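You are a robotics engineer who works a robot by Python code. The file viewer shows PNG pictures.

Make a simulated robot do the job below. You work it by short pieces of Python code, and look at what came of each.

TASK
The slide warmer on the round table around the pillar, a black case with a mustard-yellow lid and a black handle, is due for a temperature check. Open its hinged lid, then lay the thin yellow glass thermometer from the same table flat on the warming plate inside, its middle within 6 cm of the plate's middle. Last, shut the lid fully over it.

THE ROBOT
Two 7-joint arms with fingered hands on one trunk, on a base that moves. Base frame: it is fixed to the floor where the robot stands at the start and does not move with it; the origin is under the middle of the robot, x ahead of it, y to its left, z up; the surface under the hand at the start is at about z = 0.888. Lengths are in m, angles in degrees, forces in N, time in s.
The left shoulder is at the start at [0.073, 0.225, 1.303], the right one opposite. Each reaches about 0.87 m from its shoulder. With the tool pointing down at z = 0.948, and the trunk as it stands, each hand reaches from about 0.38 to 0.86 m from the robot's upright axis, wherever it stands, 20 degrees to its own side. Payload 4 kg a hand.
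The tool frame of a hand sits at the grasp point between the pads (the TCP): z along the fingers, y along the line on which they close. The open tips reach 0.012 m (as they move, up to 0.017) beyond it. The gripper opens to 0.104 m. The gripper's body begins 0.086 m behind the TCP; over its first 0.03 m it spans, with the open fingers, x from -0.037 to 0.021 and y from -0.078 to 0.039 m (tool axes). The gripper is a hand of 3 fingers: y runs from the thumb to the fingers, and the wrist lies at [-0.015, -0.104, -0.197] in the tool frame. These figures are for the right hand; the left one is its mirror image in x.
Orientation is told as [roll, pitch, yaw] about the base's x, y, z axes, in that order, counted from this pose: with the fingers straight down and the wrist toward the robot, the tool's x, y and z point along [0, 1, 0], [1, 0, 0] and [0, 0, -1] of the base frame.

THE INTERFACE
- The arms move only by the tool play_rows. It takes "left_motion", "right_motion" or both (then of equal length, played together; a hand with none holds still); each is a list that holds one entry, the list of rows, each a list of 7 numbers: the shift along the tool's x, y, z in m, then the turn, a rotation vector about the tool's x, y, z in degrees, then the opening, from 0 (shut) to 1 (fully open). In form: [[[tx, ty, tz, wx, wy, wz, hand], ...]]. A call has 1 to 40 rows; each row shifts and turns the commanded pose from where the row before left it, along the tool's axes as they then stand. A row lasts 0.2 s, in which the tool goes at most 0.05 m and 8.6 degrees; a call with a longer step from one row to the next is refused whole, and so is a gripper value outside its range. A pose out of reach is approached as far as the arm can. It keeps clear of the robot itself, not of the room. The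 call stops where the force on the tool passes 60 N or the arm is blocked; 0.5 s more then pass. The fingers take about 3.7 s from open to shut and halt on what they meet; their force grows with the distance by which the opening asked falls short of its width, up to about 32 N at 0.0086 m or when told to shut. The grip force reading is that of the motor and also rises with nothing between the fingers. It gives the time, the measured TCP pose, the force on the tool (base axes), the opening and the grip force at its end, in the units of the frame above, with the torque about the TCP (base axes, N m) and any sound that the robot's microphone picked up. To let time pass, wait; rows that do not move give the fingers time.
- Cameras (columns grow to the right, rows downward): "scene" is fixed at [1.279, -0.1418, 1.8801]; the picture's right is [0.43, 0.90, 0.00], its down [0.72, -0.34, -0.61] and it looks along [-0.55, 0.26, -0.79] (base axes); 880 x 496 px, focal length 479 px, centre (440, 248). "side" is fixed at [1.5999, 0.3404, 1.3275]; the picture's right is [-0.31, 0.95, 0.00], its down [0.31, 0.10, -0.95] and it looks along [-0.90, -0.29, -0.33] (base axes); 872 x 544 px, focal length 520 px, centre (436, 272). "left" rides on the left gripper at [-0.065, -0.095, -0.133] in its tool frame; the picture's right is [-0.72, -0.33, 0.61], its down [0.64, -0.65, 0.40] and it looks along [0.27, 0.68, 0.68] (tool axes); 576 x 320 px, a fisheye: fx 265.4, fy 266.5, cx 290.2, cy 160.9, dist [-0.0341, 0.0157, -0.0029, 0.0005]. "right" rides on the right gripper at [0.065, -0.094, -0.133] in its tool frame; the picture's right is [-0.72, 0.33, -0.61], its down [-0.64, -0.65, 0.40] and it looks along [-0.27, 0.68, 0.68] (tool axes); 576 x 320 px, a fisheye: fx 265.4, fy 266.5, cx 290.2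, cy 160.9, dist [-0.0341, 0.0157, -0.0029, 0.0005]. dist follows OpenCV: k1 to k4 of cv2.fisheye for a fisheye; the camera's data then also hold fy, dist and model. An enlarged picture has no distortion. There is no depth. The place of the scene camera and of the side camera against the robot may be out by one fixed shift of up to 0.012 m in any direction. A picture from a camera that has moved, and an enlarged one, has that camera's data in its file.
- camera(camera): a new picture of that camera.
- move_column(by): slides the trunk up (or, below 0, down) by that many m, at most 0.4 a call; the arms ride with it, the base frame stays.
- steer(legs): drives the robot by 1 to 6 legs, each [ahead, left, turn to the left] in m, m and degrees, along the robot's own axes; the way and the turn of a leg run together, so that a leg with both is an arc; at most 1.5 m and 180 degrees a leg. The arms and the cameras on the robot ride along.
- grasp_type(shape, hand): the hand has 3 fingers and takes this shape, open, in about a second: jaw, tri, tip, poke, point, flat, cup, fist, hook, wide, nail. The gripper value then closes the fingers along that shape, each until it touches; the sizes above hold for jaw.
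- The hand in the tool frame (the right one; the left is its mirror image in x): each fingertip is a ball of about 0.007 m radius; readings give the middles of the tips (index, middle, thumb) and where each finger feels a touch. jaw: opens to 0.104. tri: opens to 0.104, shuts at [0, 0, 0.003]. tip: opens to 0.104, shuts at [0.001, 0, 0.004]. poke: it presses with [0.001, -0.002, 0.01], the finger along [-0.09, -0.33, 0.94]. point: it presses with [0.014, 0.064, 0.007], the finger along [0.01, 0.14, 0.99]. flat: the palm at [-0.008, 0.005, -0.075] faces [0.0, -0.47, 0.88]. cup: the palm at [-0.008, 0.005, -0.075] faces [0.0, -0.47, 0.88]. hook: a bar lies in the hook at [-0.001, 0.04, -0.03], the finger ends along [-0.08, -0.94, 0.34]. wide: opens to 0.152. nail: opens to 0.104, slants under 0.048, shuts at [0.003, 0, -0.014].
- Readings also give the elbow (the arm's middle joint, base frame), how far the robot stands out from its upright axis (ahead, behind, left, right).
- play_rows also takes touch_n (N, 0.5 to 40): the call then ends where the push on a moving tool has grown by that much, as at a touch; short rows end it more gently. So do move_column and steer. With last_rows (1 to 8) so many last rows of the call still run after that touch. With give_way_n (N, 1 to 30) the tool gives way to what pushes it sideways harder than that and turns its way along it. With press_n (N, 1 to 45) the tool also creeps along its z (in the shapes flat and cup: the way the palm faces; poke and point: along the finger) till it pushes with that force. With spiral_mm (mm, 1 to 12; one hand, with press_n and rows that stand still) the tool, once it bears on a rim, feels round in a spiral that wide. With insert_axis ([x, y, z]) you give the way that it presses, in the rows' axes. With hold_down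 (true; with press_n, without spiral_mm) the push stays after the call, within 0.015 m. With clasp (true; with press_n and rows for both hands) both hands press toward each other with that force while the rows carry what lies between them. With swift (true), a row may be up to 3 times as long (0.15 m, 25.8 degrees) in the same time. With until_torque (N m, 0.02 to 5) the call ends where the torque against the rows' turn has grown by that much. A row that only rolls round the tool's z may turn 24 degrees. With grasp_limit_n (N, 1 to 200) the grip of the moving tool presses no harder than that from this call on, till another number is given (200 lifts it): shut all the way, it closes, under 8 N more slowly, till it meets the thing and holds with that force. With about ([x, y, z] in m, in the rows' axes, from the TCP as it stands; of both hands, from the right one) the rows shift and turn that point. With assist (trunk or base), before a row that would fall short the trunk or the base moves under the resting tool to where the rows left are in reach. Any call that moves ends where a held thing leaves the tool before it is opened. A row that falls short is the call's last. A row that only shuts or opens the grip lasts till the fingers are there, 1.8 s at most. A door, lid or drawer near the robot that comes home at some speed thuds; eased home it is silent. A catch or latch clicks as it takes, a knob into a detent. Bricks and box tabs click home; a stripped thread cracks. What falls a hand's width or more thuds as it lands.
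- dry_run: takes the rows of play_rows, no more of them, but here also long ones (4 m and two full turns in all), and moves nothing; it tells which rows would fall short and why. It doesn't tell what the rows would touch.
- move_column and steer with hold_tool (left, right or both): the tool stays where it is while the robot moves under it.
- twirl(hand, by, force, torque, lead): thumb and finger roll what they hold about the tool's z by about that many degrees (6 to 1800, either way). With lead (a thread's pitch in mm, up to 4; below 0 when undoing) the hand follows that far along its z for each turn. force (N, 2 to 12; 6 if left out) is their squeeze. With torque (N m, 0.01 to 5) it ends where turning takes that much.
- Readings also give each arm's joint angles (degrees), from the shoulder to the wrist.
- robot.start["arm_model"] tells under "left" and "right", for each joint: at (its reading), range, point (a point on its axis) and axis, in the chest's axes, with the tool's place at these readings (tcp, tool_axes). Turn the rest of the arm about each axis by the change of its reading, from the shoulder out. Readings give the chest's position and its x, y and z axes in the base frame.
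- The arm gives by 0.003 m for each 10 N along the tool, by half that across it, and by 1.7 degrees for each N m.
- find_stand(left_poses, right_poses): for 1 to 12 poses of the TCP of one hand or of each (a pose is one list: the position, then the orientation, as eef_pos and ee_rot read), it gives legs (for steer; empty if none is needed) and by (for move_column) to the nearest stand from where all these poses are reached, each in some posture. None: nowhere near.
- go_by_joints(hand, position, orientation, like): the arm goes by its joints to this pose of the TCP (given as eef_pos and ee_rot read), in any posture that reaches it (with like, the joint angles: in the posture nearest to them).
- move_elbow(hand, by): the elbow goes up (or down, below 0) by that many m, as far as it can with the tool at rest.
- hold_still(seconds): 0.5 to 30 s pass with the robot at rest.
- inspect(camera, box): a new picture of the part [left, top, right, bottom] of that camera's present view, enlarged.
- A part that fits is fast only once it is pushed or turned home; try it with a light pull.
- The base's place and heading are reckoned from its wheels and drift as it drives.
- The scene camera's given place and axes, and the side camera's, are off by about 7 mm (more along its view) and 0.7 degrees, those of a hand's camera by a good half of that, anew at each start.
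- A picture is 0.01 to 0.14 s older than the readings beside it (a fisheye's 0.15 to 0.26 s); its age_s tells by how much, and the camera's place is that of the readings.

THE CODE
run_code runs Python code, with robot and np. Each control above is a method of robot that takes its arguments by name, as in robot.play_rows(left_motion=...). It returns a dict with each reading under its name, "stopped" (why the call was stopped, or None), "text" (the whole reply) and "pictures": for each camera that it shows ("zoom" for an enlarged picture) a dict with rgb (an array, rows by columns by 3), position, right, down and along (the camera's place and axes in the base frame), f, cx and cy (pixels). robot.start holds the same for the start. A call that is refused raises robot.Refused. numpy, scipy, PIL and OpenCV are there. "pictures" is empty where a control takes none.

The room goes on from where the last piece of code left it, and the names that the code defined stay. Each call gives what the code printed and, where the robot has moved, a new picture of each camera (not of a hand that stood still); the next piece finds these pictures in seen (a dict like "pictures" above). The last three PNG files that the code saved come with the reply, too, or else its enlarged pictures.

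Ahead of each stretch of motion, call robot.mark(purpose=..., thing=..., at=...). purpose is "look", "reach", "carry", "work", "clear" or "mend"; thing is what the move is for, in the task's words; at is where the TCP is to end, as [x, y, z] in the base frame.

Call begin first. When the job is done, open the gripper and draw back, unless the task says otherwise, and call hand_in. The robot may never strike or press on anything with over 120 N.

Request:
begin()

```text
The code runs in /workdir/runs/start0.
clock: 0.0
left_eef_pos: [0.3867, 0.2774, 1.2565]
left_ee_rot: [0.0, 0.1, 0.0]
left_wrist_force: [-1.0, -0.1, -0.6]
left_torque: [-0.05, 0.0, 0.02]
left_opening: 0.1036
left_grasp_force: 0.2
left_shape: jaw
left_fingertips: [[-0.0058, 0.0583, 0.0031], [0.0114, 0.0588, 0.0043], [-0.0004, -0.0594, 0.0019]]
left_joint angles: [8.3, 94.8, 27.5, 141.8, 90.5, -86.8, 56.1]
left_elbow: [0.1079, 0.5435, 1.3463]
right_eef_pos: [0.4844, -0.1611, 1.3375]
right_ee_rot: [-0.1, 0.1, 0.0]
right_wrist_force: [0.1, -0.1, 0.3]
right_torque: [0.01, -0.05, -0.01]
right_opening: 0.1033
right_grasp_force: 0.0
right_shape: jaw
right_fingertips: [[0.0057, 0.0582, 0.0029], [-0.0106, 0.0597, 0.0036], [0.0006, -0.0593, 0.0027]]
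right_joint angles: [117.0, 82.2, -80.2, 123.5, -86.9, 80.7, -112.0]
right_elbow: [0.2308, -0.4588, 1.4868]
trunk travel left (down, up): [-0.718, 0.222]
robot x, y, heading: [0.0009, -0.0019, -0.2]
stands out: [0.56, 0.305, 0.611, 0.528]
chest position: [0.002, 0.0006, 1.3019]
chest axes: [[1.0, 0.0, -0.0017], [0.0, 1.0, -0.0005], [0.0017, 0.0005, 1.0]]
at 0 s; pictures: scene, right, left, side
```

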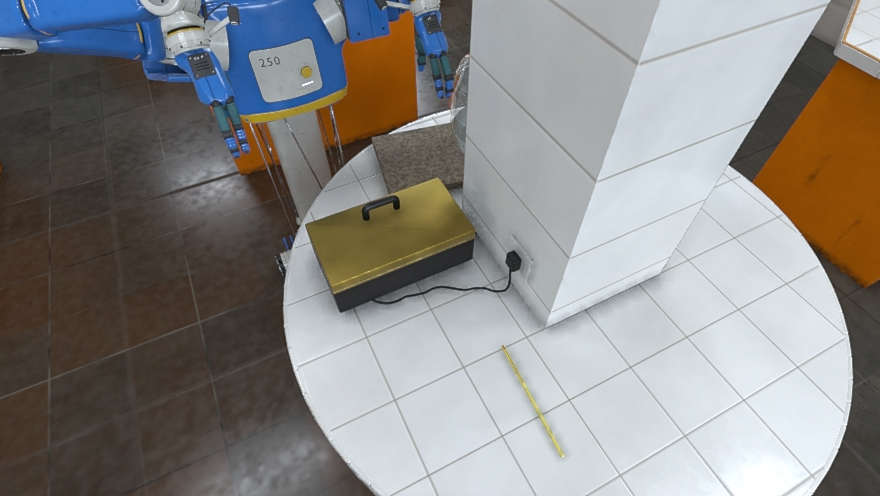

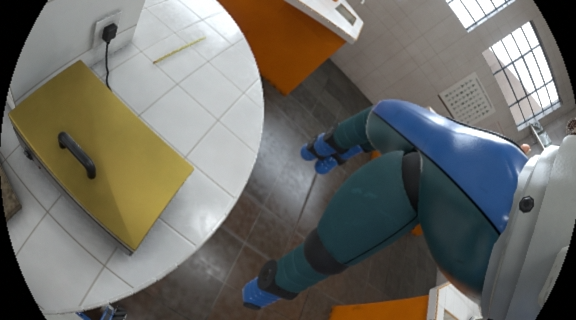

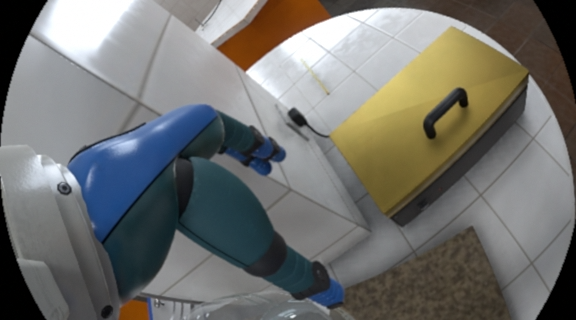

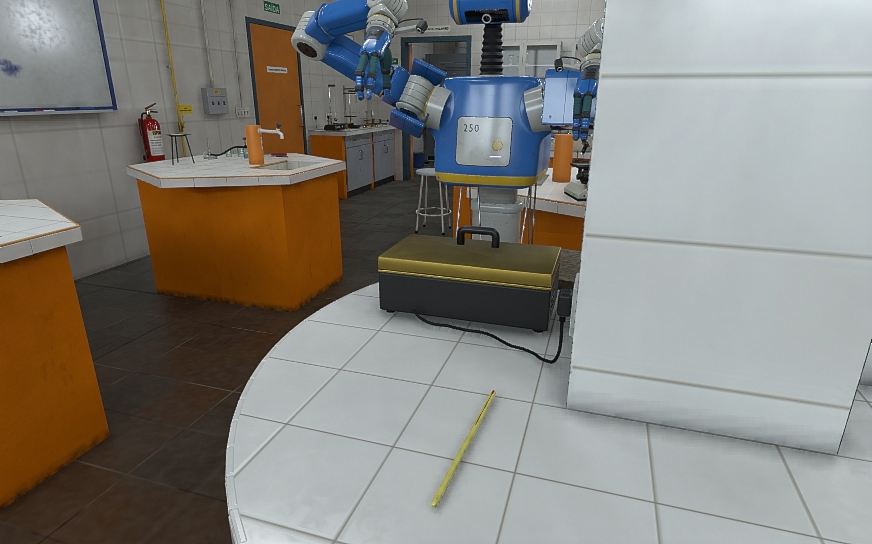

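```python
import numpy as np, json
from PIL import Image
S=robot.start
print(S.keys())
print(S['arm_model'])
for k,p in S['pictures'].items():
    print(k,{a:b for a,b in p.items() if a!='rgb'})
z1=robot.inspect(camera='scene',box=[290,160,510,330])['pictures']['zoom']
z2=robot.inspect(camera='side',box=[360,200,600,370])['pictures']['zoom']
print({a:b for a,b in z1.items() if a!='rgb'}, z1['rgb'].shape)
```

```text
dict_keys(['stopped', 'text', 'clock', 'left_eef_pos', 'left_ee_rot', 'left_wrist_force', 'left_torque', 'left_opening', 'left_grasp_force', 'left_shape', 'left_fingertips', 'left_joint angles', 'left_elbow', 'right_eef_pos', 'right_ee_rot', 'right_wrist_force', 'right_torque', 'right_opening', 'right_grasp_force', 'right_shape', 'right_fingertips', 'right_joint angles', 'right_elbow', 'trunk travel left (down, up)', 'robot x, y, heading', 'stands out', 'chest position', 'chest axes', 'pictures', 'arm_model'])
{'left': {'at': [8.31, 94.79, 27.5, 141.8, 90.51, -86.76, 56.11], 'range': [[-66.0, 170.0], [-23.0, 147.0], [-147.0, 147.0], [2.0, 144.0], [-164.0, 164.0], [-115.0, 115.0], [-172.0, 172.0]], 'point': [[0.0677, 0.1543, 0.0011], [0.0707, 0.2242, 0.0013], [0.0737, 0.3198, 0.0096], [0.1049, 0.5406, 0.0463], [0.1735, 0.4724, 0.0913], [0.2775, 0.292, 0.1545], [0.3107, 0.292, 0.1107]], 'axis': [[0.0005, -0.9552, -0.296], [0.9893, -0.0428, 0.1397], [-0.0309, -0.9958, -0.0863], [0.5835, 0.0521, -0.8104], [-0.4776, 0.8292, -0.2905], [-0.662, -0.557, -0.5015], [-0.6037, -0.0003, 0.7972]], 'slides': [False, False, False, False, False, False, False], 'tcp': [0.3824, 0.277, -0.0425], 'tool_axes': [[0.0003, 1.0, 0.0006], [1.0, -0.0003, 0.0024], [0.0024, 0.0006, -1.0]]}, 'right': {'at': [117.02, 82.23, -80.21, 123.48, -86.92, 80.67, -111.95], 'range': [[-66.0, 170.0],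 [-23.0, 147.0], [-147.0, 147.0], [2.0, 144.0], [-164.0, 164.0], [-115.0, 115.0], [-172.0, 172.0]], 'point': [[0.0677, -0.1557, 0.0009], [0.0861, -0.2168, 0.0296], [0.1221, -0.2945, 0.073], [0.2277, -0.4591, 0.1864], [0.2891, -0.3763, 0.2141], [0.3743, -0.1772, 0.2346], [0.4075, -0.1771, 0.1908]], 'axis': [[-0.0005, -0.9555, 0.295], [0.4558, -0.2628, -0.8504], [0.3751, -0.8097, 0.4513], [-0.5865, 0.1697, 0.792], [0.3919, 0.9152, 0.0941], [-0.7393, 0.3741, -0.5598], [0.6038, 0.0005, -0.7971]], 'slides': [False, False, False, False, False, False, False], 'tcp': [0.4793, -0.1619, 0.0376], 'tool_axes': [[0.0, 1.0, 0.0006], [1.0, 0.0, 0.0025], [0.0025, 0.0006, -1.0]]}}
scene {'position': array([ 1.279 , -0.1418,  1.8801]), 'right': array([0.4311, 0.9023, 0.    ]), 'down': array([ 0.716 , -0.3421, -0.6085]), 'along': array([-0.549 ,  0.2623, -0.7936]), 'f': 479.1, 'cx': 440.0, 'cy': 248.0, 'age_s': 0.111}
right {'position': array([ 0.3907, -0.0948,  1.4685]), 'right': array([ 0.3262, -0.7198,  0.6128]), 'down': array([-0.6534, -0.6401, -0.404 ]), 'along': array([ 0.6831, -0.2687, -0.6791]), 'f': 265.4, 'cx': 290.2, 'cy': 160.9, 'fy': 266.5, 'dist': array([-0.0341,  0.0157, -0.0029,  0.0005]), 'model': 'fisheye', 'age_s': 0.19}
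left {'position': array([0.2927, 0.2148, 1.3901]), 'right': array([-0.3256, -0.7199, -0.6129]), 'down': array([-0.654 ,  0.6397, -0.4039]), 'along': array([ 0.6829,  0.2693, -0.6791]), 'f': 265.4, 'cx': 290.2, 'cy': 160.9, 'fy': 266.5, 'dist': array([-0.0341,  0.0157, -0.0029,  0.0005]), 'model': 'fisheye', 'age_s': 0.225}
side {'position': array([1.5999, 0.3404, 1.3275]), 'right': array([-0.3078,  0.9514,  0.    ]), 'down': array([ 0.3107,  0.1005, -0.9452]), 'along': array([-0.8993, -0.291 , -0.3265]), 'f': 520.0, 'cx': 436.0, 'cy': 272.0, 'age_s': 0.113}
{'position': array([ 1.279 , -0.1418,  1.8801]), 'right': array([0.4311, 0.9023, 0.    ]), 'down': array([ 0.716 , -0.3421, -0.6085]), 'along': array([-0.549 ,  0.2623, -0.7936]), 'f': 1397.7, 'cx': 556.7, 'cy': 256.8, 'age_s': 0.111} (496, 880, 3)
at 0 s; pictures: 002_zoom.png, 003_zoom.png
```

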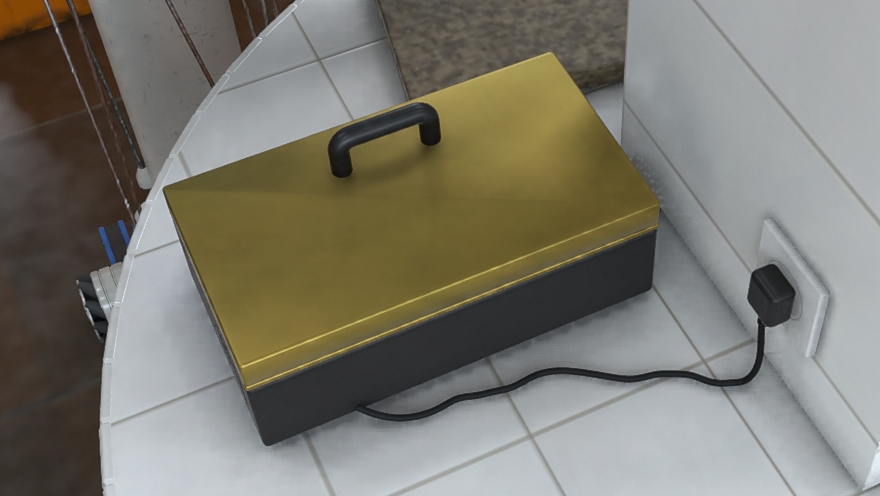

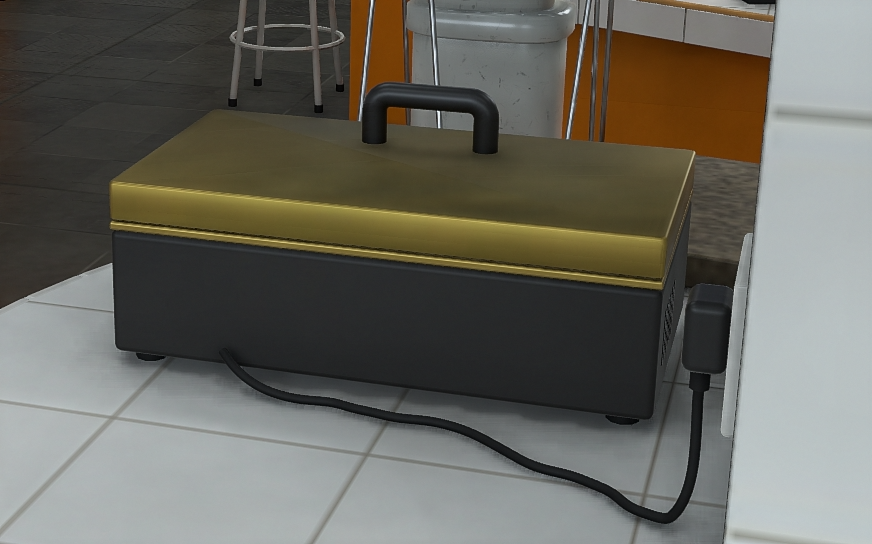

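```python
import cv2
from scipy.spatial.transform import Rotation as Rot
def ray(p,u,v):
    if p.get('model')=='fisheye':
        K=np.array([[p['f'],0,p['cx']],[0,p['fy'],p['cy']],[0,0,1.]])
        x,y=cv2.fisheye.undistortPoints(np.array([[[u,v]]],float),K,np.array(p['dist'],float))[0,0]
    else:
        x=(u-p['cx'])/p['f']; y=(v-p['cy'])/p.get('fy',p['f'])
    d=np.array(p['right'])*x+np.array(p['down'])*y+np.array(p['along'])
    return np.array(p['position'],float),d/np.linalg.norm(d)
def onz(p,u,v,z):
    o,d=ray(p,u,v); return o+d*(z-o[2])/d[2]
def tri(*obs):
    A=np.zeros((3,3));b=np.zeros(3);rs=[ray(*o) for o in obs]
    for o,d in rs:
        M=np.eye(3)-np.outer(d,d);A+=M;b+=M@o
    x=np.linalg.solve(A,b)
    return x,[round(float(np.linalg.norm(np.cross(x-o,d))),4) for o,d in rs]
def proj(p,X):
    d=np.array(X,float)-p['position']; c=np.array([d@p['right'],d@p['down'],d@p['along']])
    if p.get('model')=='fisheye':
        K=np.array([[p['f'],0,p['cx']],[0,p['fy'],p['cy']],[0,0,1.]])
        return cv2.fisheye.projectPoints(c.reshape(1,1,3),np.zeros(3),np.zeros(3),K,np.array(p['dist'],float))[0].ravel()
    return np.array([p['cx']+p['f']*c[0]/c[2],p['cy']+p.get('fy',p['f'])*c[1]/c[2]])
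np.set_printoptions(precision=4,suppress=True)
for n,a,b in [('lid FR',(164,187),(213,110)),('lid FL',(552,52),(695,151)),('lid BR',(241,368),(111,182)),('lid BL',(659,204),(666,238)),('hinge R',(247,389),(110,226)),('hinge L',(658,228),(662,286)),('hfootR',(342,172),(374,140)),('hfootL',(430,140),(485,150)),('bot BR',(266,446),(116,349)),('bot BL',(653,289),(652,418))]:
    print(n,*tri((z1,*a),(z2,*b)))
z3=robot.inspect(camera='scene',box=[440,330,640,470])['pictures']['zoom']
z4=robot.inspect(camera='side',box=[370,380,560,520])['pictures']['zoom']
z5=robot.inspect(camera='left',box=[320,20,560,240])['pictures']['zoom']
```

```text
lid FR [ 0.4545 -0.1045  0.9965] [0.009, 0.009]
lid FL [0.4496 0.2555 0.9949] [0.0081, 0.0081]
lid BR [ 0.6549 -0.1011  0.999 ] [0.0099, 0.0099]
lid BL [0.6509 0.2569 0.9979] [0.0077, 0.0077]
hinge R [ 0.6547 -0.1024  0.9688] [0.0091, 0.0091]
hinge L [0.6525 0.2569 0.9682] [0.0076, 0.0076]
hfootR [0.5036 0.0354 0.9978] [0.0098, 0.0098]
hfootL [0.502  0.1156 0.9973] [0.0093, 0.0093]
bot BR [ 0.654  -0.1021  0.8806] [0.0094, 0.0094]
bot BL [0.6529 0.2571 0.8818] [0.0075, 0.0075]
at 0 s; pictures: 004_zoom.png, 005_zoom.png, 006_zoom.png
```

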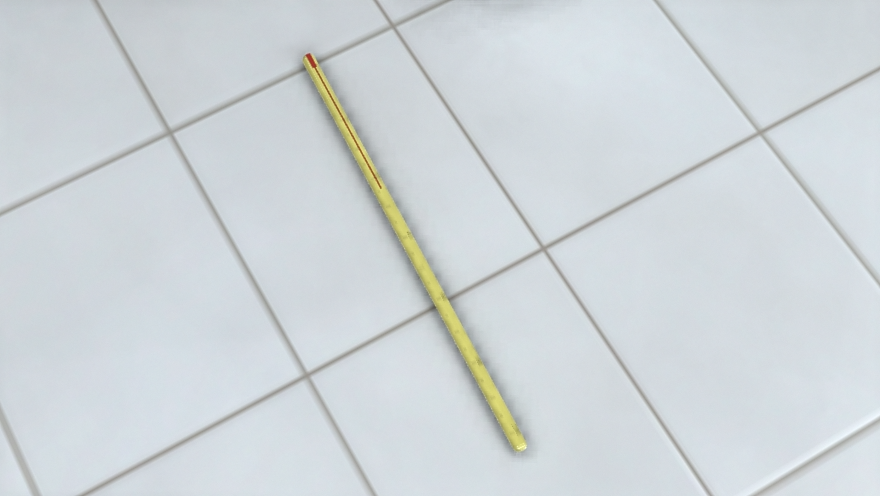

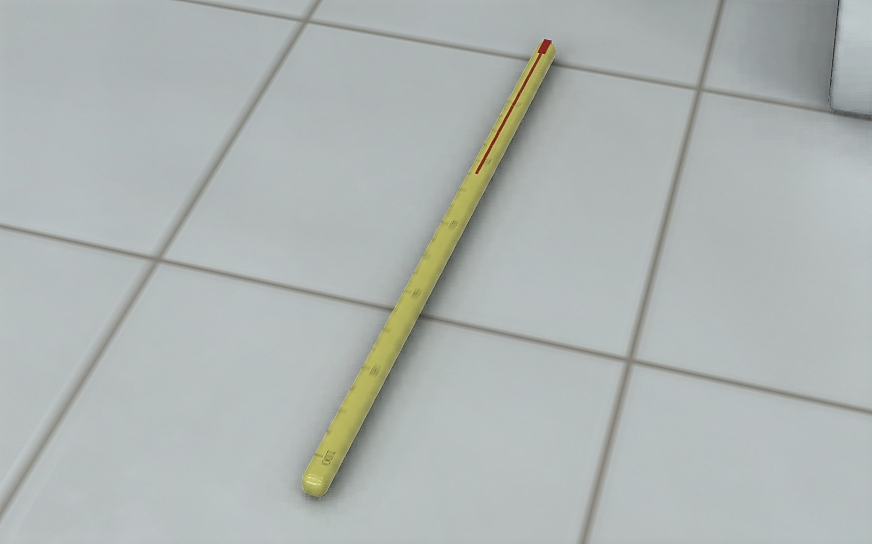

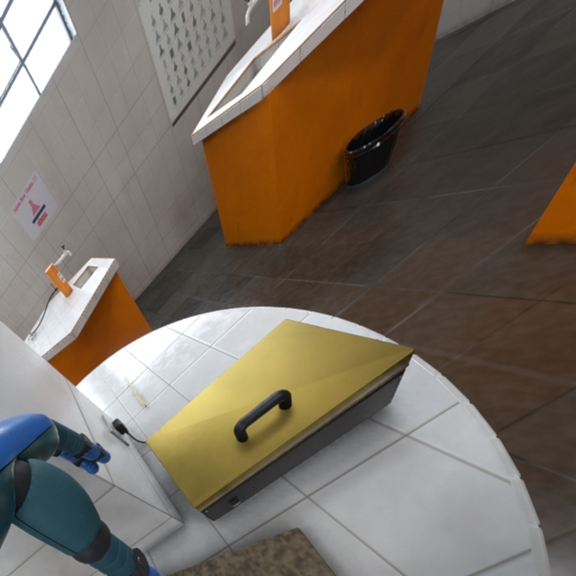

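```python
for n,a,b in [('red',(309,56),(546,42)),('end',(520,446),(315,485)),('tile1',(172,132),(307,21)),('tile2',(394,27),(699,89)),('tile3',(545,249),(630,361)),('tile4',(306,374),(158,260))]:
    print(n,*tri((z3,*a),(z4,*b)), onz(z3,*a,0.888), onz(z4,*b,0.888))
sc=S['pictures']['scene']; sd=S['pictures']['side']
def Rof(rpy):
    R0=np.array([[0,1,0],[1,0,0],[0,0,-1.]]).T
    return Rot.from_euler('xyz',rpy,degrees=True).as_matrix()@R0
for h in ['left','right']:
    R=Rof(S[h+'_ee_rot']);P=np.array(S[h+'_eef_pos'])
    for t in S[h+'_fingertips']:
        X=P+R@np.array(t);print(h,X,proj(sc,X),proj(sd,X))
print({a:b for a,b in z5.items() if a!='rgb'})
z6=robot.inspect(camera='scene',box=[170,95,310,175])['pictures']['zoom']
z7=robot.inspect(camera='scene',box=[370,35,510,115])['pictures']['zoom']
z8=robot.inspect(camera='side',box=[310,30,440,115])['pictures']['zoom']
z9=robot.inspect(camera='side',box=[520,70,650,155])['pictures']['zoom']
def draw(p,pts,col=(255,0,0),r=3):
    im=p['rgb'].copy() if isinstance(p,dict) else p
    for X in pts:
        u,v=proj(p,X); cv2.circle(im,(int(round(u)),int(round(v))),r,col,1)
    return im
tips={h:[np.array(S[h+'_eef_pos'])+Rof(S[h+'_ee_rot'])@np.array(t) for t in S[h+'_fingertips']] for h in ['left','right']}
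Image.fromarray(np.vstack([draw(z6,tips['right']),draw(z7,tips['left'])])).save('a.png')
Image.fromarray(np.vstack([draw(z8,tips['right']),draw(z9,tips['left'])])).save('b.png')
```

```text
red [0.8991 0.2023 0.8823] [0.0062, 0.0062] [0.9049 0.1946 0.888 ] [0.9013 0.2082 0.888 ]
end [1.1548 0.1883 0.8828] [0.0058, 0.0058] [1.159  0.1816 0.888 ] [1.155  0.1939 0.888 ]
tile1 [0.9037 0.1014 0.8754] [0.007, 0.007] [0.9128 0.0923 0.888 ] [0.9158 0.112  0.888 ]
tile2 [0.903  0.265  0.8755] [0.0059, 0.0059] [0.9108 0.2542 0.888 ] [0.916  0.2712 0.888 ]
tile3 [1.0685 0.2667 0.8785] [0.0051, 0.0051] [1.0732 0.258  0.888 ] [1.0751 0.2719 0.888 ]
tile4 [1.068  0.1023 0.877 ] [0.0065, 0.0065] [1.0745 0.0942 0.888 ] [1.075  0.1119 0.888 ]
left [0.445  0.2716 1.2533] [446.0673  87.1356] [575.2729 130.0454]
left [0.4455 0.2888 1.2521] [453.09    85.7668] [583.7481 130.8351]
left [0.3273 0.277  1.2547] [426.2482  59.4685] [581.2148 126.0955]
right [ 0.5426 -0.1554  1.3345] [250.5126 138.4663] [366.4005  88.8355]
right [ 0.5441 -0.1717  1.3338] [241.3441 141.9428] [359.0559  89.1856]
right [ 0.4251 -0.1605  1.3349] [234.2668 101.9843] [386.1795  88.9587]
{'position': array([0.2927, 0.2148, 1.3901]), 'right': array([-0.3256, -0.7199, -0.6129]), 'down': array([-0.654 ,  0.6397, -0.4039]), 'along': array([ 0.6829,  0.2693, -0.6791]), 'f': 215.5, 'cx': 113.6, 'cy': 462.0, 'age_s': 0.225}
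at 0 s; pictures: a.png, b.png
```

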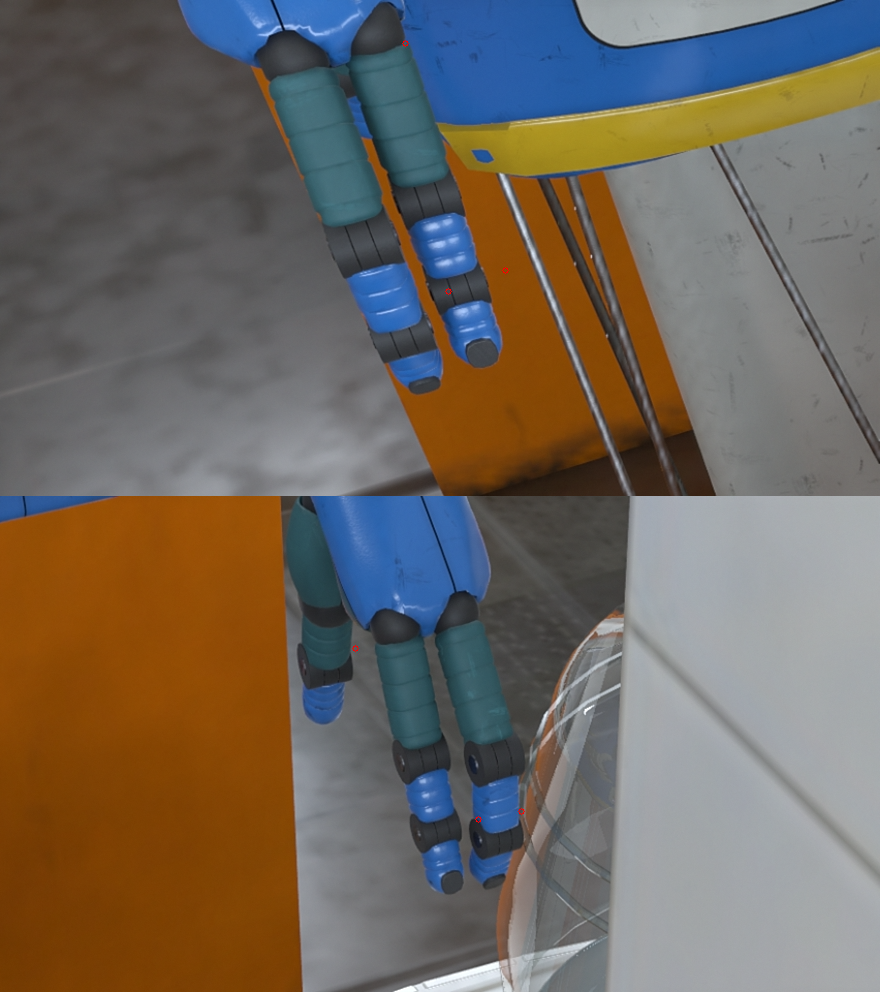

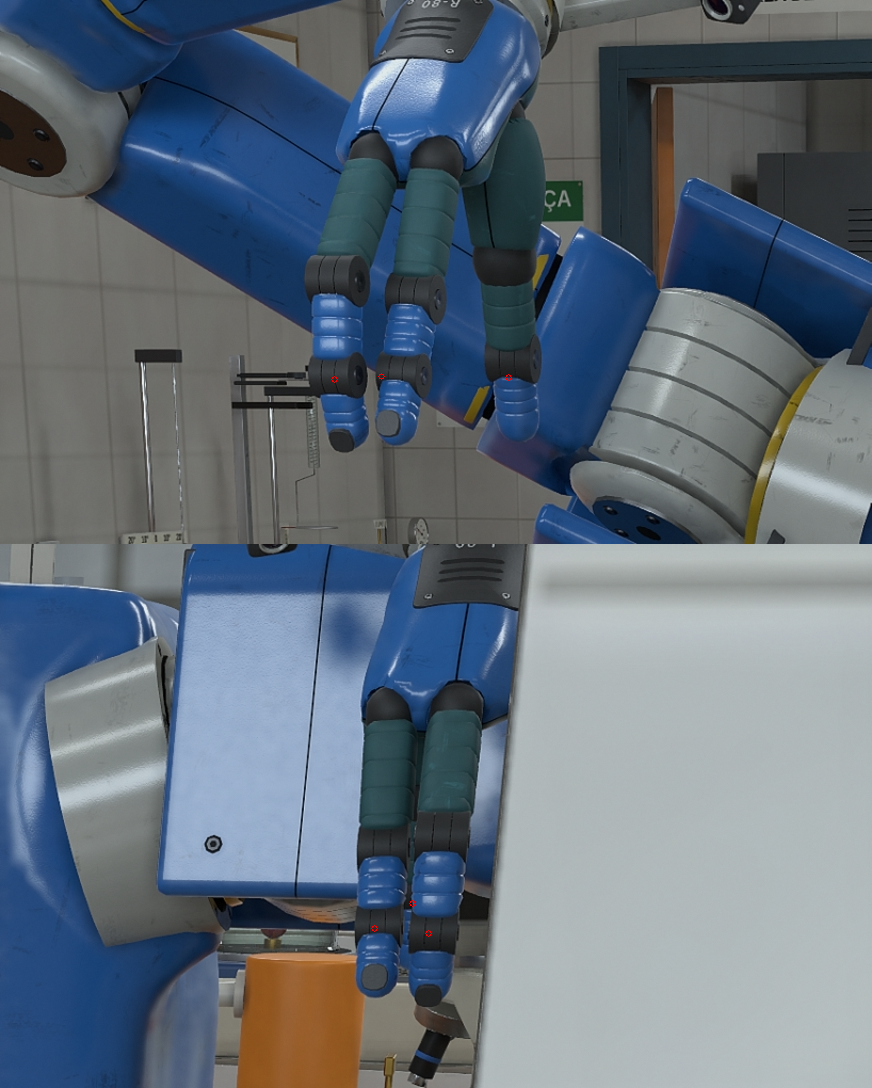

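```python
pl=robot.camera(camera='left')['pictures']['left']; pr=robot.camera(camera='right')['pictures']['right']
def up(p,box,s=4):
    l,t,r,b=box
    im=cv2.resize(p['rgb'][t:b,l:r],None,fx=s,fy=s,interpolation=cv2.INTER_CUBIC)
    q=dict(p);q['rgb']=im;q['f']=p['f']*s
    if 'fy' in p:q['fy']=p['fy']*s
    q['cx']=(p['cx']-l+0.5)*s-0.5;q['cy']=(p['cy']-t+0.5)*s-0.5
    return q
ul=up(pl,[270,0,560,260]);ur=up(pr,[0,0,280,270])
Image.fromarray(ul['rgb']).save('a.png');Image.fromarray(ur['rgb']).save('b.png')
```

```text
at 0 s; pictures: a.png, b.png
```

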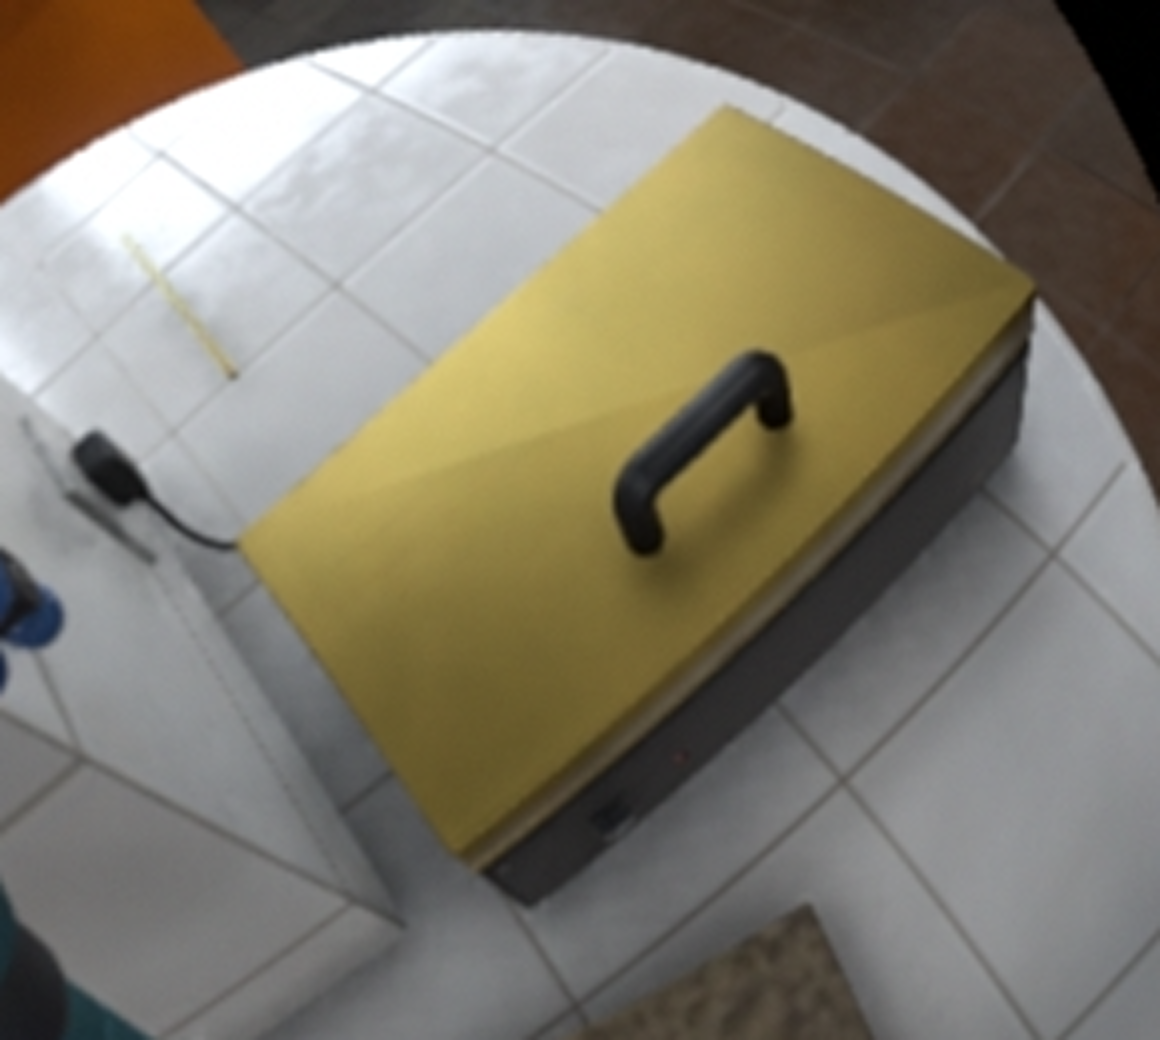

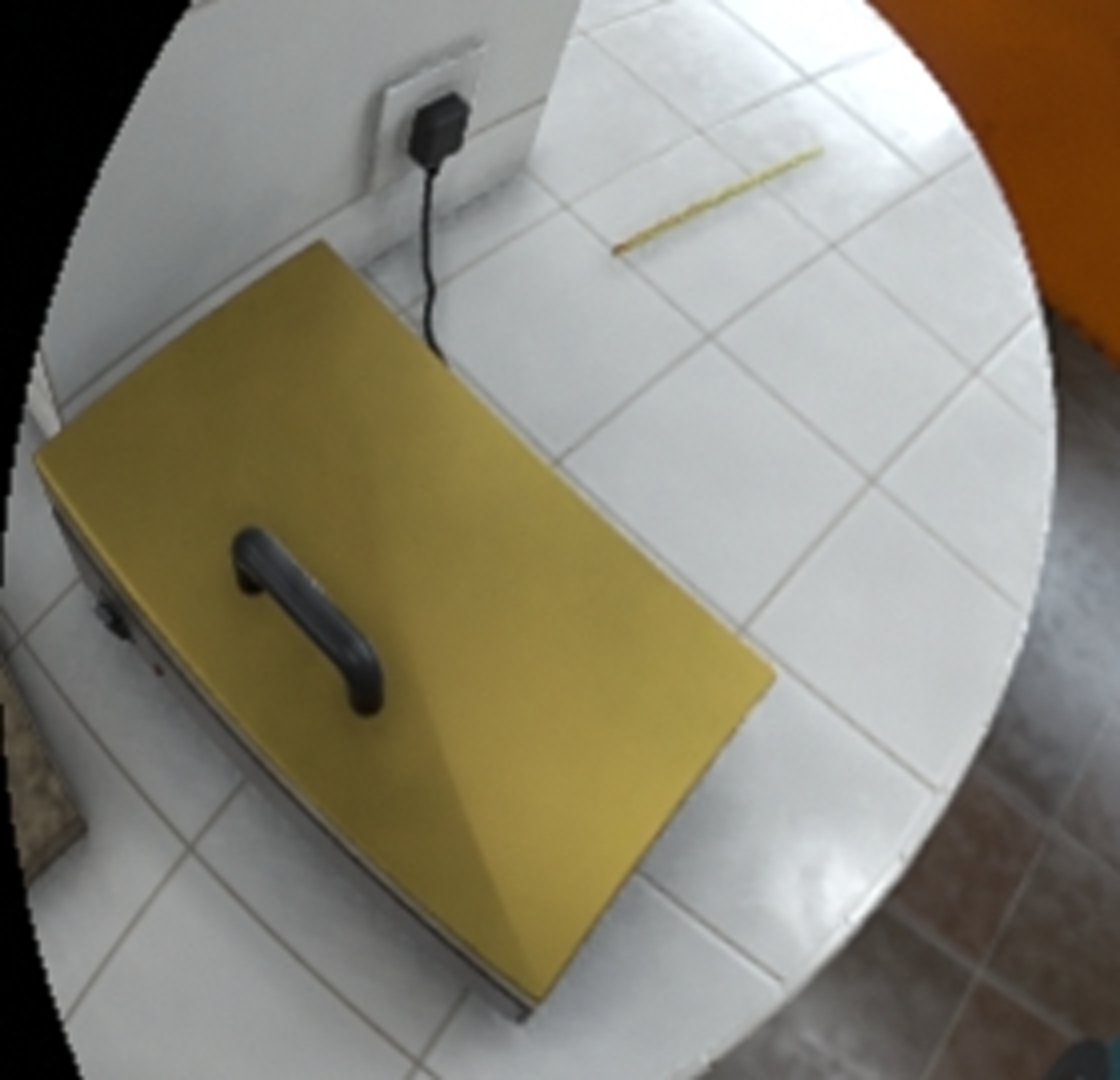

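```python
from scipy.optimize import least_squares
obs=[]
def add(n,**k):
    for c,(p,u,v) in k.items(): obs.append((n,c,p,u,v))
add('FR',scene=(z1,164,187),side=(z2,213,110),left=(ul,1036,287),right=(ur,537,1003))
add('FL',scene=(z1,552,52),side=(z2,695,151),left=(ul,455,852),right=(ur,35,457))
add('BR',scene=(z1,241,368),side=(z2,111,182),left=(ul,727,102),right=(ur,776,676))
add('BL',scene=(z1,659,204),side=(z2,666,238),left=(ul,238,541),right=(ur,321,238))
add('t1',scene=(z3,172,132),side=(z4,307,21),left=(ul,338,286),right=(ur,709,337))
add('t2',scene=(z3,394,27),side=(z4,699,89),left=(ul,172,435),right=(ur,565,207))
add('t3',scene=(z3,545,249),side=(z4,630,361),right=(ur,703,131))
add('t4',scene=(z3,306,374),side=(z4,158,260),right=(ur,833,246))
add('t5',left=(ul,497,150),right=(ur,873,481))
add('t6',left=(ul,845,779),right=(ur,189,849))
add('t7',left=(ul,1054,555),right=(ur,415,1065))
add('red',scene=(z3,309,56),side=(z4,546,42),left=(ul,233,375),right=(ur,617,250))
add('end',scene=(z3,520,446),side=(z4,315,485),left=(ul,126,236),right=(ur,822,151))
add('hR',scene=(z1,247,389),side=(z2,110,226))
add('hL',scene=(z1,658,228),side=(z2,662,286))
known={'ri':tips['right'][0],'rm':tips['right'][1],'rt':tips['right'][2],'li':tips['left'][0],'lm':tips['left'][1],'lt':tips['left'][2]}
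add('ri',scene=(z6,478,343),side=(z8,398,424));add('rm',scene=(z6,421,371),side=(z8,346,429));add('rt',side=(z8,517,422))
add('li',scene=(z7,444,379),side=(z9,376,433));add('lm',scene=(z7,490,374),side=(z9,430,440));add('lt',scene=(z7,323,211))
cams=['scene','side','left','right']
def corr(p,c):
    # c: 6 numbers in the camera's own axes
    A=np.array([p['right'],p['down'],p['along']]).T
    q=dict(p);q['position']=np.array(p['position'])+A@c[:3]
    B=A@Rot.from_rotvec(c[3:]).as_matrix()
    q['right'],q['down'],q['along']=B.T
    return q
def BA(obs,known,verbose=True):
    names=sorted({o[0] for o in obs}-set(known))
    X0=[]
    for n in names:
        oo=[(o[2],o[3],o[4]) for o in obs if o[0]==n]
        X0.append(tri(*oo)[0])
    def un(x): return {c:x[6*i:6*i+6] for i,c in enumerate(cams)},{n:x[25+3*i:28+3*i] for i,n in enumerate(names)},x[24]
    def f(x):
        C,P,h=un(x);r=[]
        for n,c,p,u,v in obs:
            X=known[n] if n in known else P[n]
            sig=0.001 if c in('scene','side') else 0.0025
            if n in known: sig*=1.5
            r+=list((proj(corr(p,C[c]),X)-[u,v])/p['f']/sig)
        for c in cams:
            a,b=(0.010,0.012) if c in('scene','side') else (0.003,0.006)
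            r+=list(C[c][:3]/a)+list(C[c][3:]/b)
        for n in names:
            if n[0]=='t': r.append((P[n][2]-h)/0.0005)
        r.append((h-0.888)/0.01)
        return np.array(r)
    s=least_squares(f,np.r_[np.zeros(24),0.888,np.ravel(X0)])
    C,P,h=un(s.x)
    if verbose:
        print('cost',s.cost,len(s.fun),'h',h)
        for c in cams:print(c,C[c][:3],np.degrees(C[c][3:]))
        for n in names:print(n,P[n])
        print([(o[0],o[1],np.round(s.fun[2*i:2*i+2],1)) for i,o in enumerate(obs) if np.abs(s.fun[2*i:2*i+2]).max()>1.5])
    return C,P,h
C,P,h=BA(obs,known)
```

```text
cost 14.338355764788485 148 h 0.88930928946261
scene [ 0.0016 -0.0104 -0.0026] [0.458  0.3278 0.6672]
side [-0.0019 -0.0085 -0.0059] [ 0.2597 -0.0137 -0.1463]
left [ 0.0007 -0.0027 -0.0023] [ 0.0183  0.2615 -0.1968]
right [-0.0007 -0.0005 -0.0021] [ 0.2146 -0.3566 -0.0395]
BL [0.6511 0.2611 1.0166]
BR [ 0.6523 -0.0959  1.0168]
FL [0.4538 0.2601 1.0162]
FR [ 0.4546 -0.0966  1.0161]
end [1.1488 0.1903 0.8928]
hL [0.6519 0.2611 0.9864]
hR [ 0.6519 -0.0967  0.9865]
red [0.8942 0.2057 0.8962]
t1 [0.8983 0.1045 0.8893]
t2 [0.898  0.2685 0.8892]
t3 [1.0629 0.2693 0.8894]
t4 [1.0624 0.1048 0.8892]
t5 [ 0.898  -0.0623  0.8894]
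t6 [0.4031 0.1013 0.8893]
t7 [ 0.403  -0.0629  0.8893]
[]
at 0 s; pictures: none, as the robot has not moved
```

```python
def cc(p,c): return corr(p,C[c])
za=cc(robot.inspect(camera='scene',box=[345,180,425,235])['pictures']['zoom'],'scene')
zb=cc(robot.inspect(camera='side',box=[435,210,525,265])['pictures']['zoom'],'side')
zc=cc(robot.inspect(camera='side',box=[500,235,600,340])['pictures']['zoom'],'side')
csc=cc(sc,'scene');csd=cc(sd,'side');cul=cc(ul,'left');cur=cc(ur,'right')
ed=[onz(csc,u,v,h) for u,v in [(285,300),(290,360),(310,415),(345,465),(374,494),(300,228),(330,182),(370,146),(420,119),(730,167),(790,222),(835,295),(851,370),(840,440),(817,494)]]
ed=np.array(ed)
s=least_squares(lambda x:np.hypot(ed[:,0]-x[0],ed[:,1]-x[1])-x[2],[0.7,0.4,0.7]);print('table',s.x,s.fun)
print('pillar',onz(csc,547,327,h),onz(csc,662,273,h),onz(csd,567,409,h),onz(csd,838,454,h),onz(cul,403,925,h),onz(cur,527,170,h))
print('mat',onz(csc,371,138,h+0.02),onz(cul,810,903,h+0.02),onz(cur,86,828,h+0.02))
```

```text
table [0.741  0.4474 0.6853] [-0.0053 -0.0005  0.0032  0.0025  0.0017 -0.0016 -0.0026 -0.0006  0.0048
  0.0018 -0.0002 -0.0007 -0.0026 -0.0038  0.0039]
pillar [0.8958 0.3254 0.8893] [0.8966 0.6738 0.8893] [0.8985 0.3196 0.8893] [0.8933 0.669  0.8893] [0.4927 0.3193 0.8893] [0.8976 0.3178 0.8893]
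mat [0.0964 0.1976 0.9093] [0.367  0.1532 0.9093] [0.3663 0.1471 0.9093]
at 0 s; pictures: 013_zoom.png, 014_zoom.png, 015_zoom.png
```

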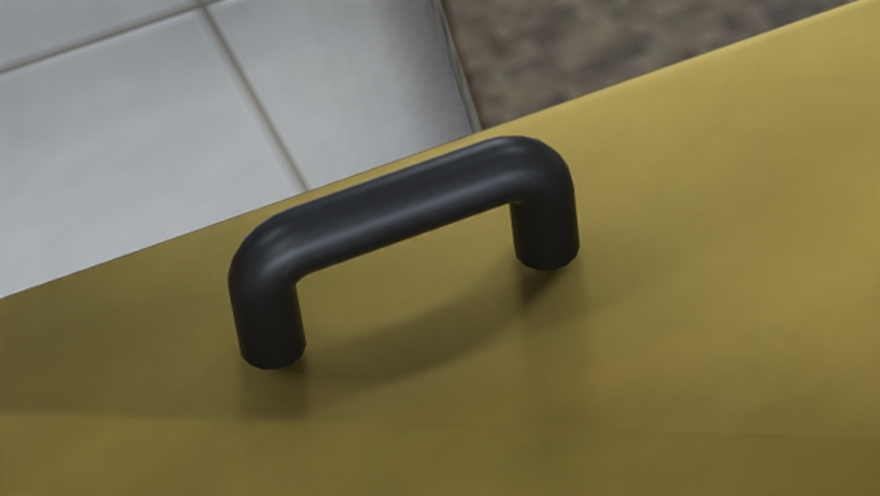

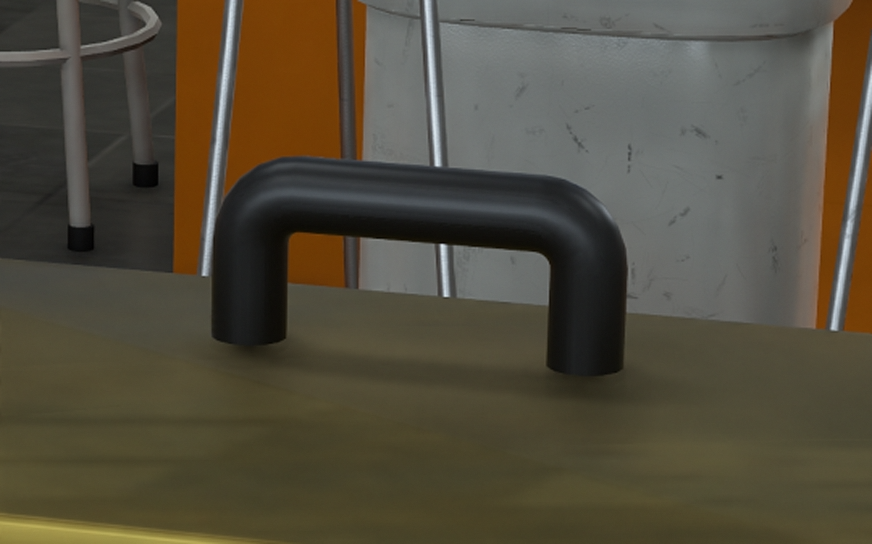

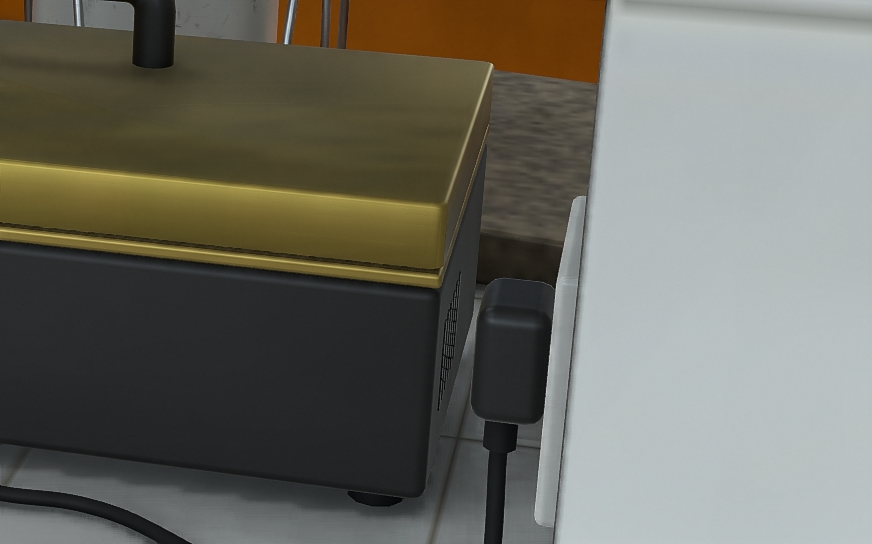

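```python
fR=tri((za,273,347),(zb,249,336));fL=tri((za,547,249),(zb,585,367));print(fR,fL)
def onx(p,u,v,x):
    o,d=ray(p,u,v); return o+d*(x-o[0])/d[0]
print(onx(zb,418,204,fR[0][0]),onx(za,400,203,fR[0][0]), 'diam',76/zb['f']*np.dot(fR[0]-zb['position'],zb['along']))
print('seam',onx(zc,438,269,0.652),onx(zc,438,287,0.652),onx(zc,443,205,0.652),onx(zc,420,497,0.652))
print('therm diam',27/z4['f']*np.dot(P['end']-z4['position'],z4['along']))
a=robot.inspect(camera='scene',box=[150,80,480,320])
b=robot.inspect(camera='left',box=[100,180,400,320])
c=robot.inspect(camera='right',box=[20,200,220,320])
```

```text
(array([0.5028, 0.0417, 1.0169]), [0.0002, 0.0002]) (array([0.5025, 0.1218, 1.0166]), [0.0001, 0.0001])
[0.5028 0.0815 1.0521] [0.5028 0.0823 1.0537] diam 0.017815764224837303
seam [0.652  0.2606 0.9917] [0.652  0.2611 0.9847] [0.652  0.2606 1.0167] [0.652  0.2605 0.8996]
therm diam 0.007900682020786141
at 0 s; pictures: 016_zoom.png, 017_zoom.png, 018_zoom.png
```

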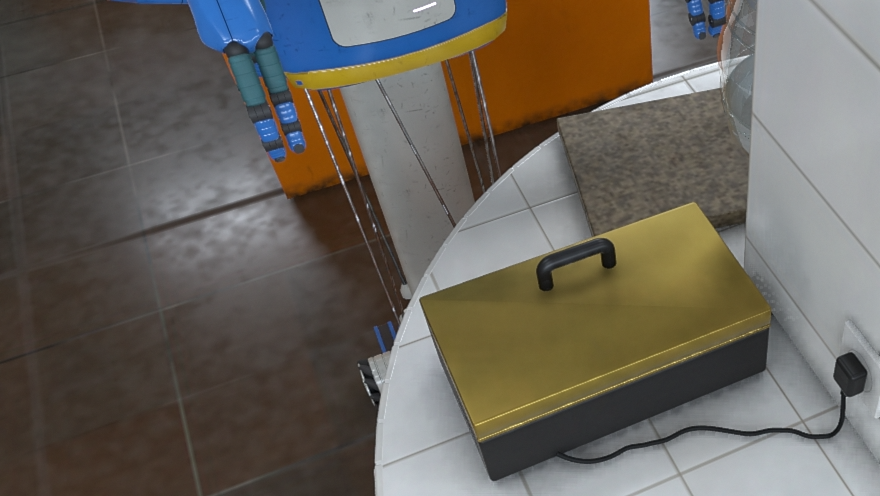

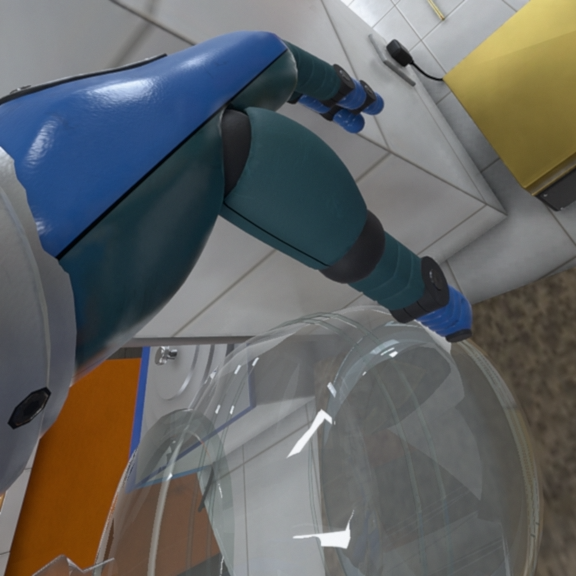

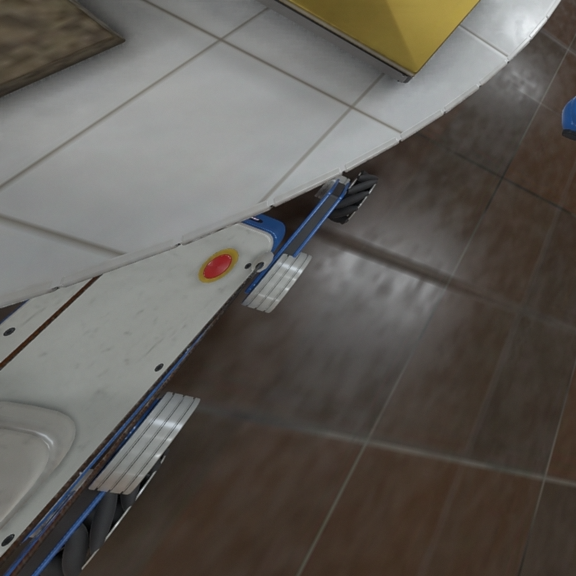

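```python
AM=S['arm_model']
def rod(a,t):
    K=np.array([[0,-a[2],a[1]],[a[2],0,-a[0]],[-a[1],a[0],0]]);return np.eye(3)+np.sin(t)*K+(1-np.cos(t))*K@K
MM={h:dict(at=np.array(AM[h]['at']),pt=np.array(AM[h]['point']),ax=np.array([np.array(a)/np.linalg.norm(a) for a in AM[h]['axis']]),rg=np.array(AM[h]['range']),tcp=np.array(AM[h]['tcp']),R=Rot.from_matrix(np.array(AM[h]['tool_axes']).T).as_matrix()) for h in('left','right')}
def fk(hd,q):
    m=MM[hd];R=np.eye(3);t=np.zeros(3);pts=[];axs=[]
    for i in range(7):
        pts.append(R@m['pt'][i]+t);axs.append(R@m['ax'][i])
        Ri=rod(m['ax'][i],np.radians(q[i]-m['at'][i]));t=t+R@(m['pt'][i]-Ri@m['pt'][i]);R=R@Ri
    return R@m['tcp']+t,R@m['R'],np.array(pts),np.array(axs)
def ik(hd,p,R,q0,it=60,center=0.1):
    m=MM[hd];q=np.array(q0,float);mid=m['rg'].mean(1);hw=(m['rg'][:,1]-m['rg'][:,0])/2
    for k in range(it):
        t,Rr,pts,axs=fk(hd,q)
        e=np.r_[p-t,0.3*Rot.from_matrix(R@Rr.T).as_rotvec()]
        J=np.vstack([np.cross(axs,t-pts).T,0.3*axs.T])
        Ji=J.T@np.linalg.inv(J@J.T+1e-4*np.eye(6))
        g=-((q-mid)/hw)**5*center*(k<it-6)
        dq=Ji@e+(np.eye(7)-Ji@J)@g
        dq*=min(1,0.3/max(np.abs(dq).max(),1e-9))
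        q=np.clip(q+np.degrees(dq),m['rg'][:,0],m['rg'][:,1])
    t,Rr,pts,axs=fk(hd,q)
    err=np.linalg.norm(np.r_[p-t,0.3*Rot.from_matrix(R@Rr.T).as_rotvec()])
    return q,err,np.minimum(q-m['rg'][:,0],m['rg'][:,1]-q).min(),pts
Rx=lambda a:Rot.from_euler('x',a,degrees=True).as_matrix()
Ry=lambda a:Rot.from_euler('y',a,degrees=True).as_matrix()
Rz=lambda a:Rot.from_euler('z',a,degrees=True).as_matrix()
R0=Rof([0,0,0])
def rpy(R): return Rot.from_matrix(R@R0.T).as_euler('xyz',degrees=True)
HB=np.array([0.5027,0.082,1.0525]);HG=np.array([0.652,0.082,0.990])
TM=(P['red']+P['end'])/2;TM[2]=h+0.004
def lidpose(th,p0,roll): return HG+Ry(th)@(HB-HG),Ry(th+p0)@Rx(roll)@R0
def interp(a,b,n):
    rv=Rot.from_matrix(b[1]@a[1].T).as_rotvec()
    return [(a[0]+(b[0]-a[0])*k/n,Rot.from_rotvec(rv*k/n).as_matrix()@a[1]) for k in range(1,n+1)]
def evalstand(hd,x,y,hdg,dz,p0,roll,show=False):
    B=Rz(hdg);o=np.array([x,y,1.3019+dz]);q=MM[hd]['at'].copy()
    cur_=(o+B@MM[hd]['tcp'],B@MM[hd]['R'])
    keys=[('lid%d'%t,lidpose(t,p0,roll)) for t in(0,30,60,90,110)]+[('over',(TM+[0,0,0.2],Rof([0,0,86.5]))),('pick',(TM+[0,0,0.0],Rof([0,0,86.5]))),('high',(np.array([0.75,0.1,1.26]),Rof([0,0,30]))),('place',(np.array([0.55,0.082,0.99]),R0))]
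    out=[]
    for n,k in keys:
        for p,R in interp(cur_,k,3):
            q,err,mg,pts=ik(hd,B.T@(p-o),B.T@R,q,it=16)
        cur_=k;out.append(mg if err<0.002 else -err*1000)
        if show:print(n,np.round(q),round(err,4),round(mg),'elbow',o+B@pts[3],'wrist',o+B@pts[5])
    return np.array(out)
import time
t0=time.time();res=[]
for hd in('left','right'):
  for x in(0.45,0.55,0.65,0.75,0.85):
    y=0.447-np.sqrt(0.92**2-(x-0.741)**2)
    for hdg in(30,50,70,90):
      for dz in(0.05,0.15):
        o=evalstand(hd,x,y,hdg,dz,-35,15);res.append((o.min(),hd,x,round(y,3),hdg,dz,np.round(o)))
res.sort(key=lambda r:-r[0])
for r in res[:15]:print(r)
print([r for r in res if r[1]=='right'][:3],time.time()-t0)
poses=[list(p)+list(rpy(R)) for p,R in [lidpose(t,-35,15) for t in(0,50,110)]+[(TM,Rof([0,0,86.5])),(np.array([0.55,0.082,0.99]),R0)]]
poses=[[float(v) for v in p] for p in poses]
print(robot.find_stand(left_poses=poses)['text']);print(robot.find_stand(right_poses=poses)['text'])
```

```text
(np.float64(12.759920164994213), 'left', 0.85, np.float64(-0.467), 70, 0.15, array([17., 38., 26., 15., 13., 44., 18., 24., 24.]))
(np.float64(12.227159622383098), 'left', 0.85, np.float64(-0.467), 70, 0.05, array([17., 33., 24., 12., 13., 43., 45., 26., 12.]))
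(np.float64(1.729971809585777), 'left', 0.65, np.float64(-0.468), 50, 0.05, array([34., 17., 15., 10., 12., 44.,  9., 20.,  2.]))
(np.float64(0.6145276407565916), 'left', 0.65, np.float64(-0.468), 30, 0.15, array([27., 23., 10., 15.,  9., 38., 32.,  1., 43.]))
(np.float64(-2.644055805499352), 'left', 0.85, np.float64(-0.467), 30, 0.15, array([-3., 18., 18., 10., 12., 33., 56.,  9., 24.]))
(np.float64(-22.544403183209656), 'left', 0.55, np.float64(-0.453), 30, 0.05, array([ 28.,   6.,  10.,   8.,   8.,  40.,  20.,  14., -23.]))
(np.float64(-25.441028291164034), 'left', 0.85, np.float64(-0.467), 90, 0.05, array([ 22.,  34.,  29.,  19.,  18.,  27., -25.,  41.,  42.]))
(np.float64(-26.749452530398475), 'left', 0.75, np.float64(-0.473), 50, 0.05, array([ 21.,  26.,  15.,   9.,   8.,  39.,  54.,  17., -27.]))
(np.float64(-31.64059993206475), 'right', 0.55, np.float64(-0.453), 90, 0.05, array([-32.,  22.,  33.,  27.,  35.,  14.,   8.,   8.,  21.]))
(np.float64(-45.64080710893673), 'left', 0.75, np.float64(-0.473), 50, 0.15, array([ 23.,  32.,  17.,  13.,  10.,  40.,  28.,  14., -46.]))
(np.float64(-67.28094123491266), 'left', 0.75, np.float64(-0.473), 70, 0.15, array([ 31.,  37.,  27.,  15.,  15.,  32., -67.,  27.,  31.]))
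(np.float64(-73.33080778059548), 'left', 0.45, np.float64(-0.426), 30, 0.05, array([ 16.,   1.,  14.,  10.,   9., -15., -73.,  20.,  17.]))
(np.float64(-121.51348102207953), 'left', 0.45, np.float64(-0.426), 30, 0.15, array([  21.,    8.,   17.,   12.,   12.,  -36., -122.,   18.,   30.]))
(np.float64(-128.83160480776368), 'left', 0.55, np.float64(-0.453), 50, 0.15, array([  37.,   18.,   22.,   14.,   14.,  -43., -129.,   24.,   18.]))
(np.float64(-132.4043846697787), 'left', 0.75, np.float64(-0.473), 90, 0.05, array([  36.,   41.,   29.,   21.,   17.,  -51., -132.,   47.,   48.]))
[(np.float64(-31.64059993206475), 'right', 0.55, np.float64(-0.453), 90, 0.05, array([-32.,  22.,  33.,  27.,  35.,  14.,   8.,   8.,  21.])), (np.float64(-164.24144414382005), 'right', 0.65, np.float64(-0.468), 90, 0.05, array([-164.,   13.,   39.,   31.,   34.,   36.,   40.,    8.,    0.])), (np.float64(-191.75528197058688), 'right', 0.45, np.float64(-0.426), 90, 0.05, array([   3.,   27.,   21.,   26.,   41.,  -61., -192.,    4.,   19.]))] 7.486619472503662
legs: [[0.45, -0.375, 0.0], [0.0, 0.0, -15.0]]
by: -0.1
legs: [[0.375, -0.3, 0.0], [0.0, 0.0, 90.0]]
by: -0.2
at 0 s; pictures: scene, side
```

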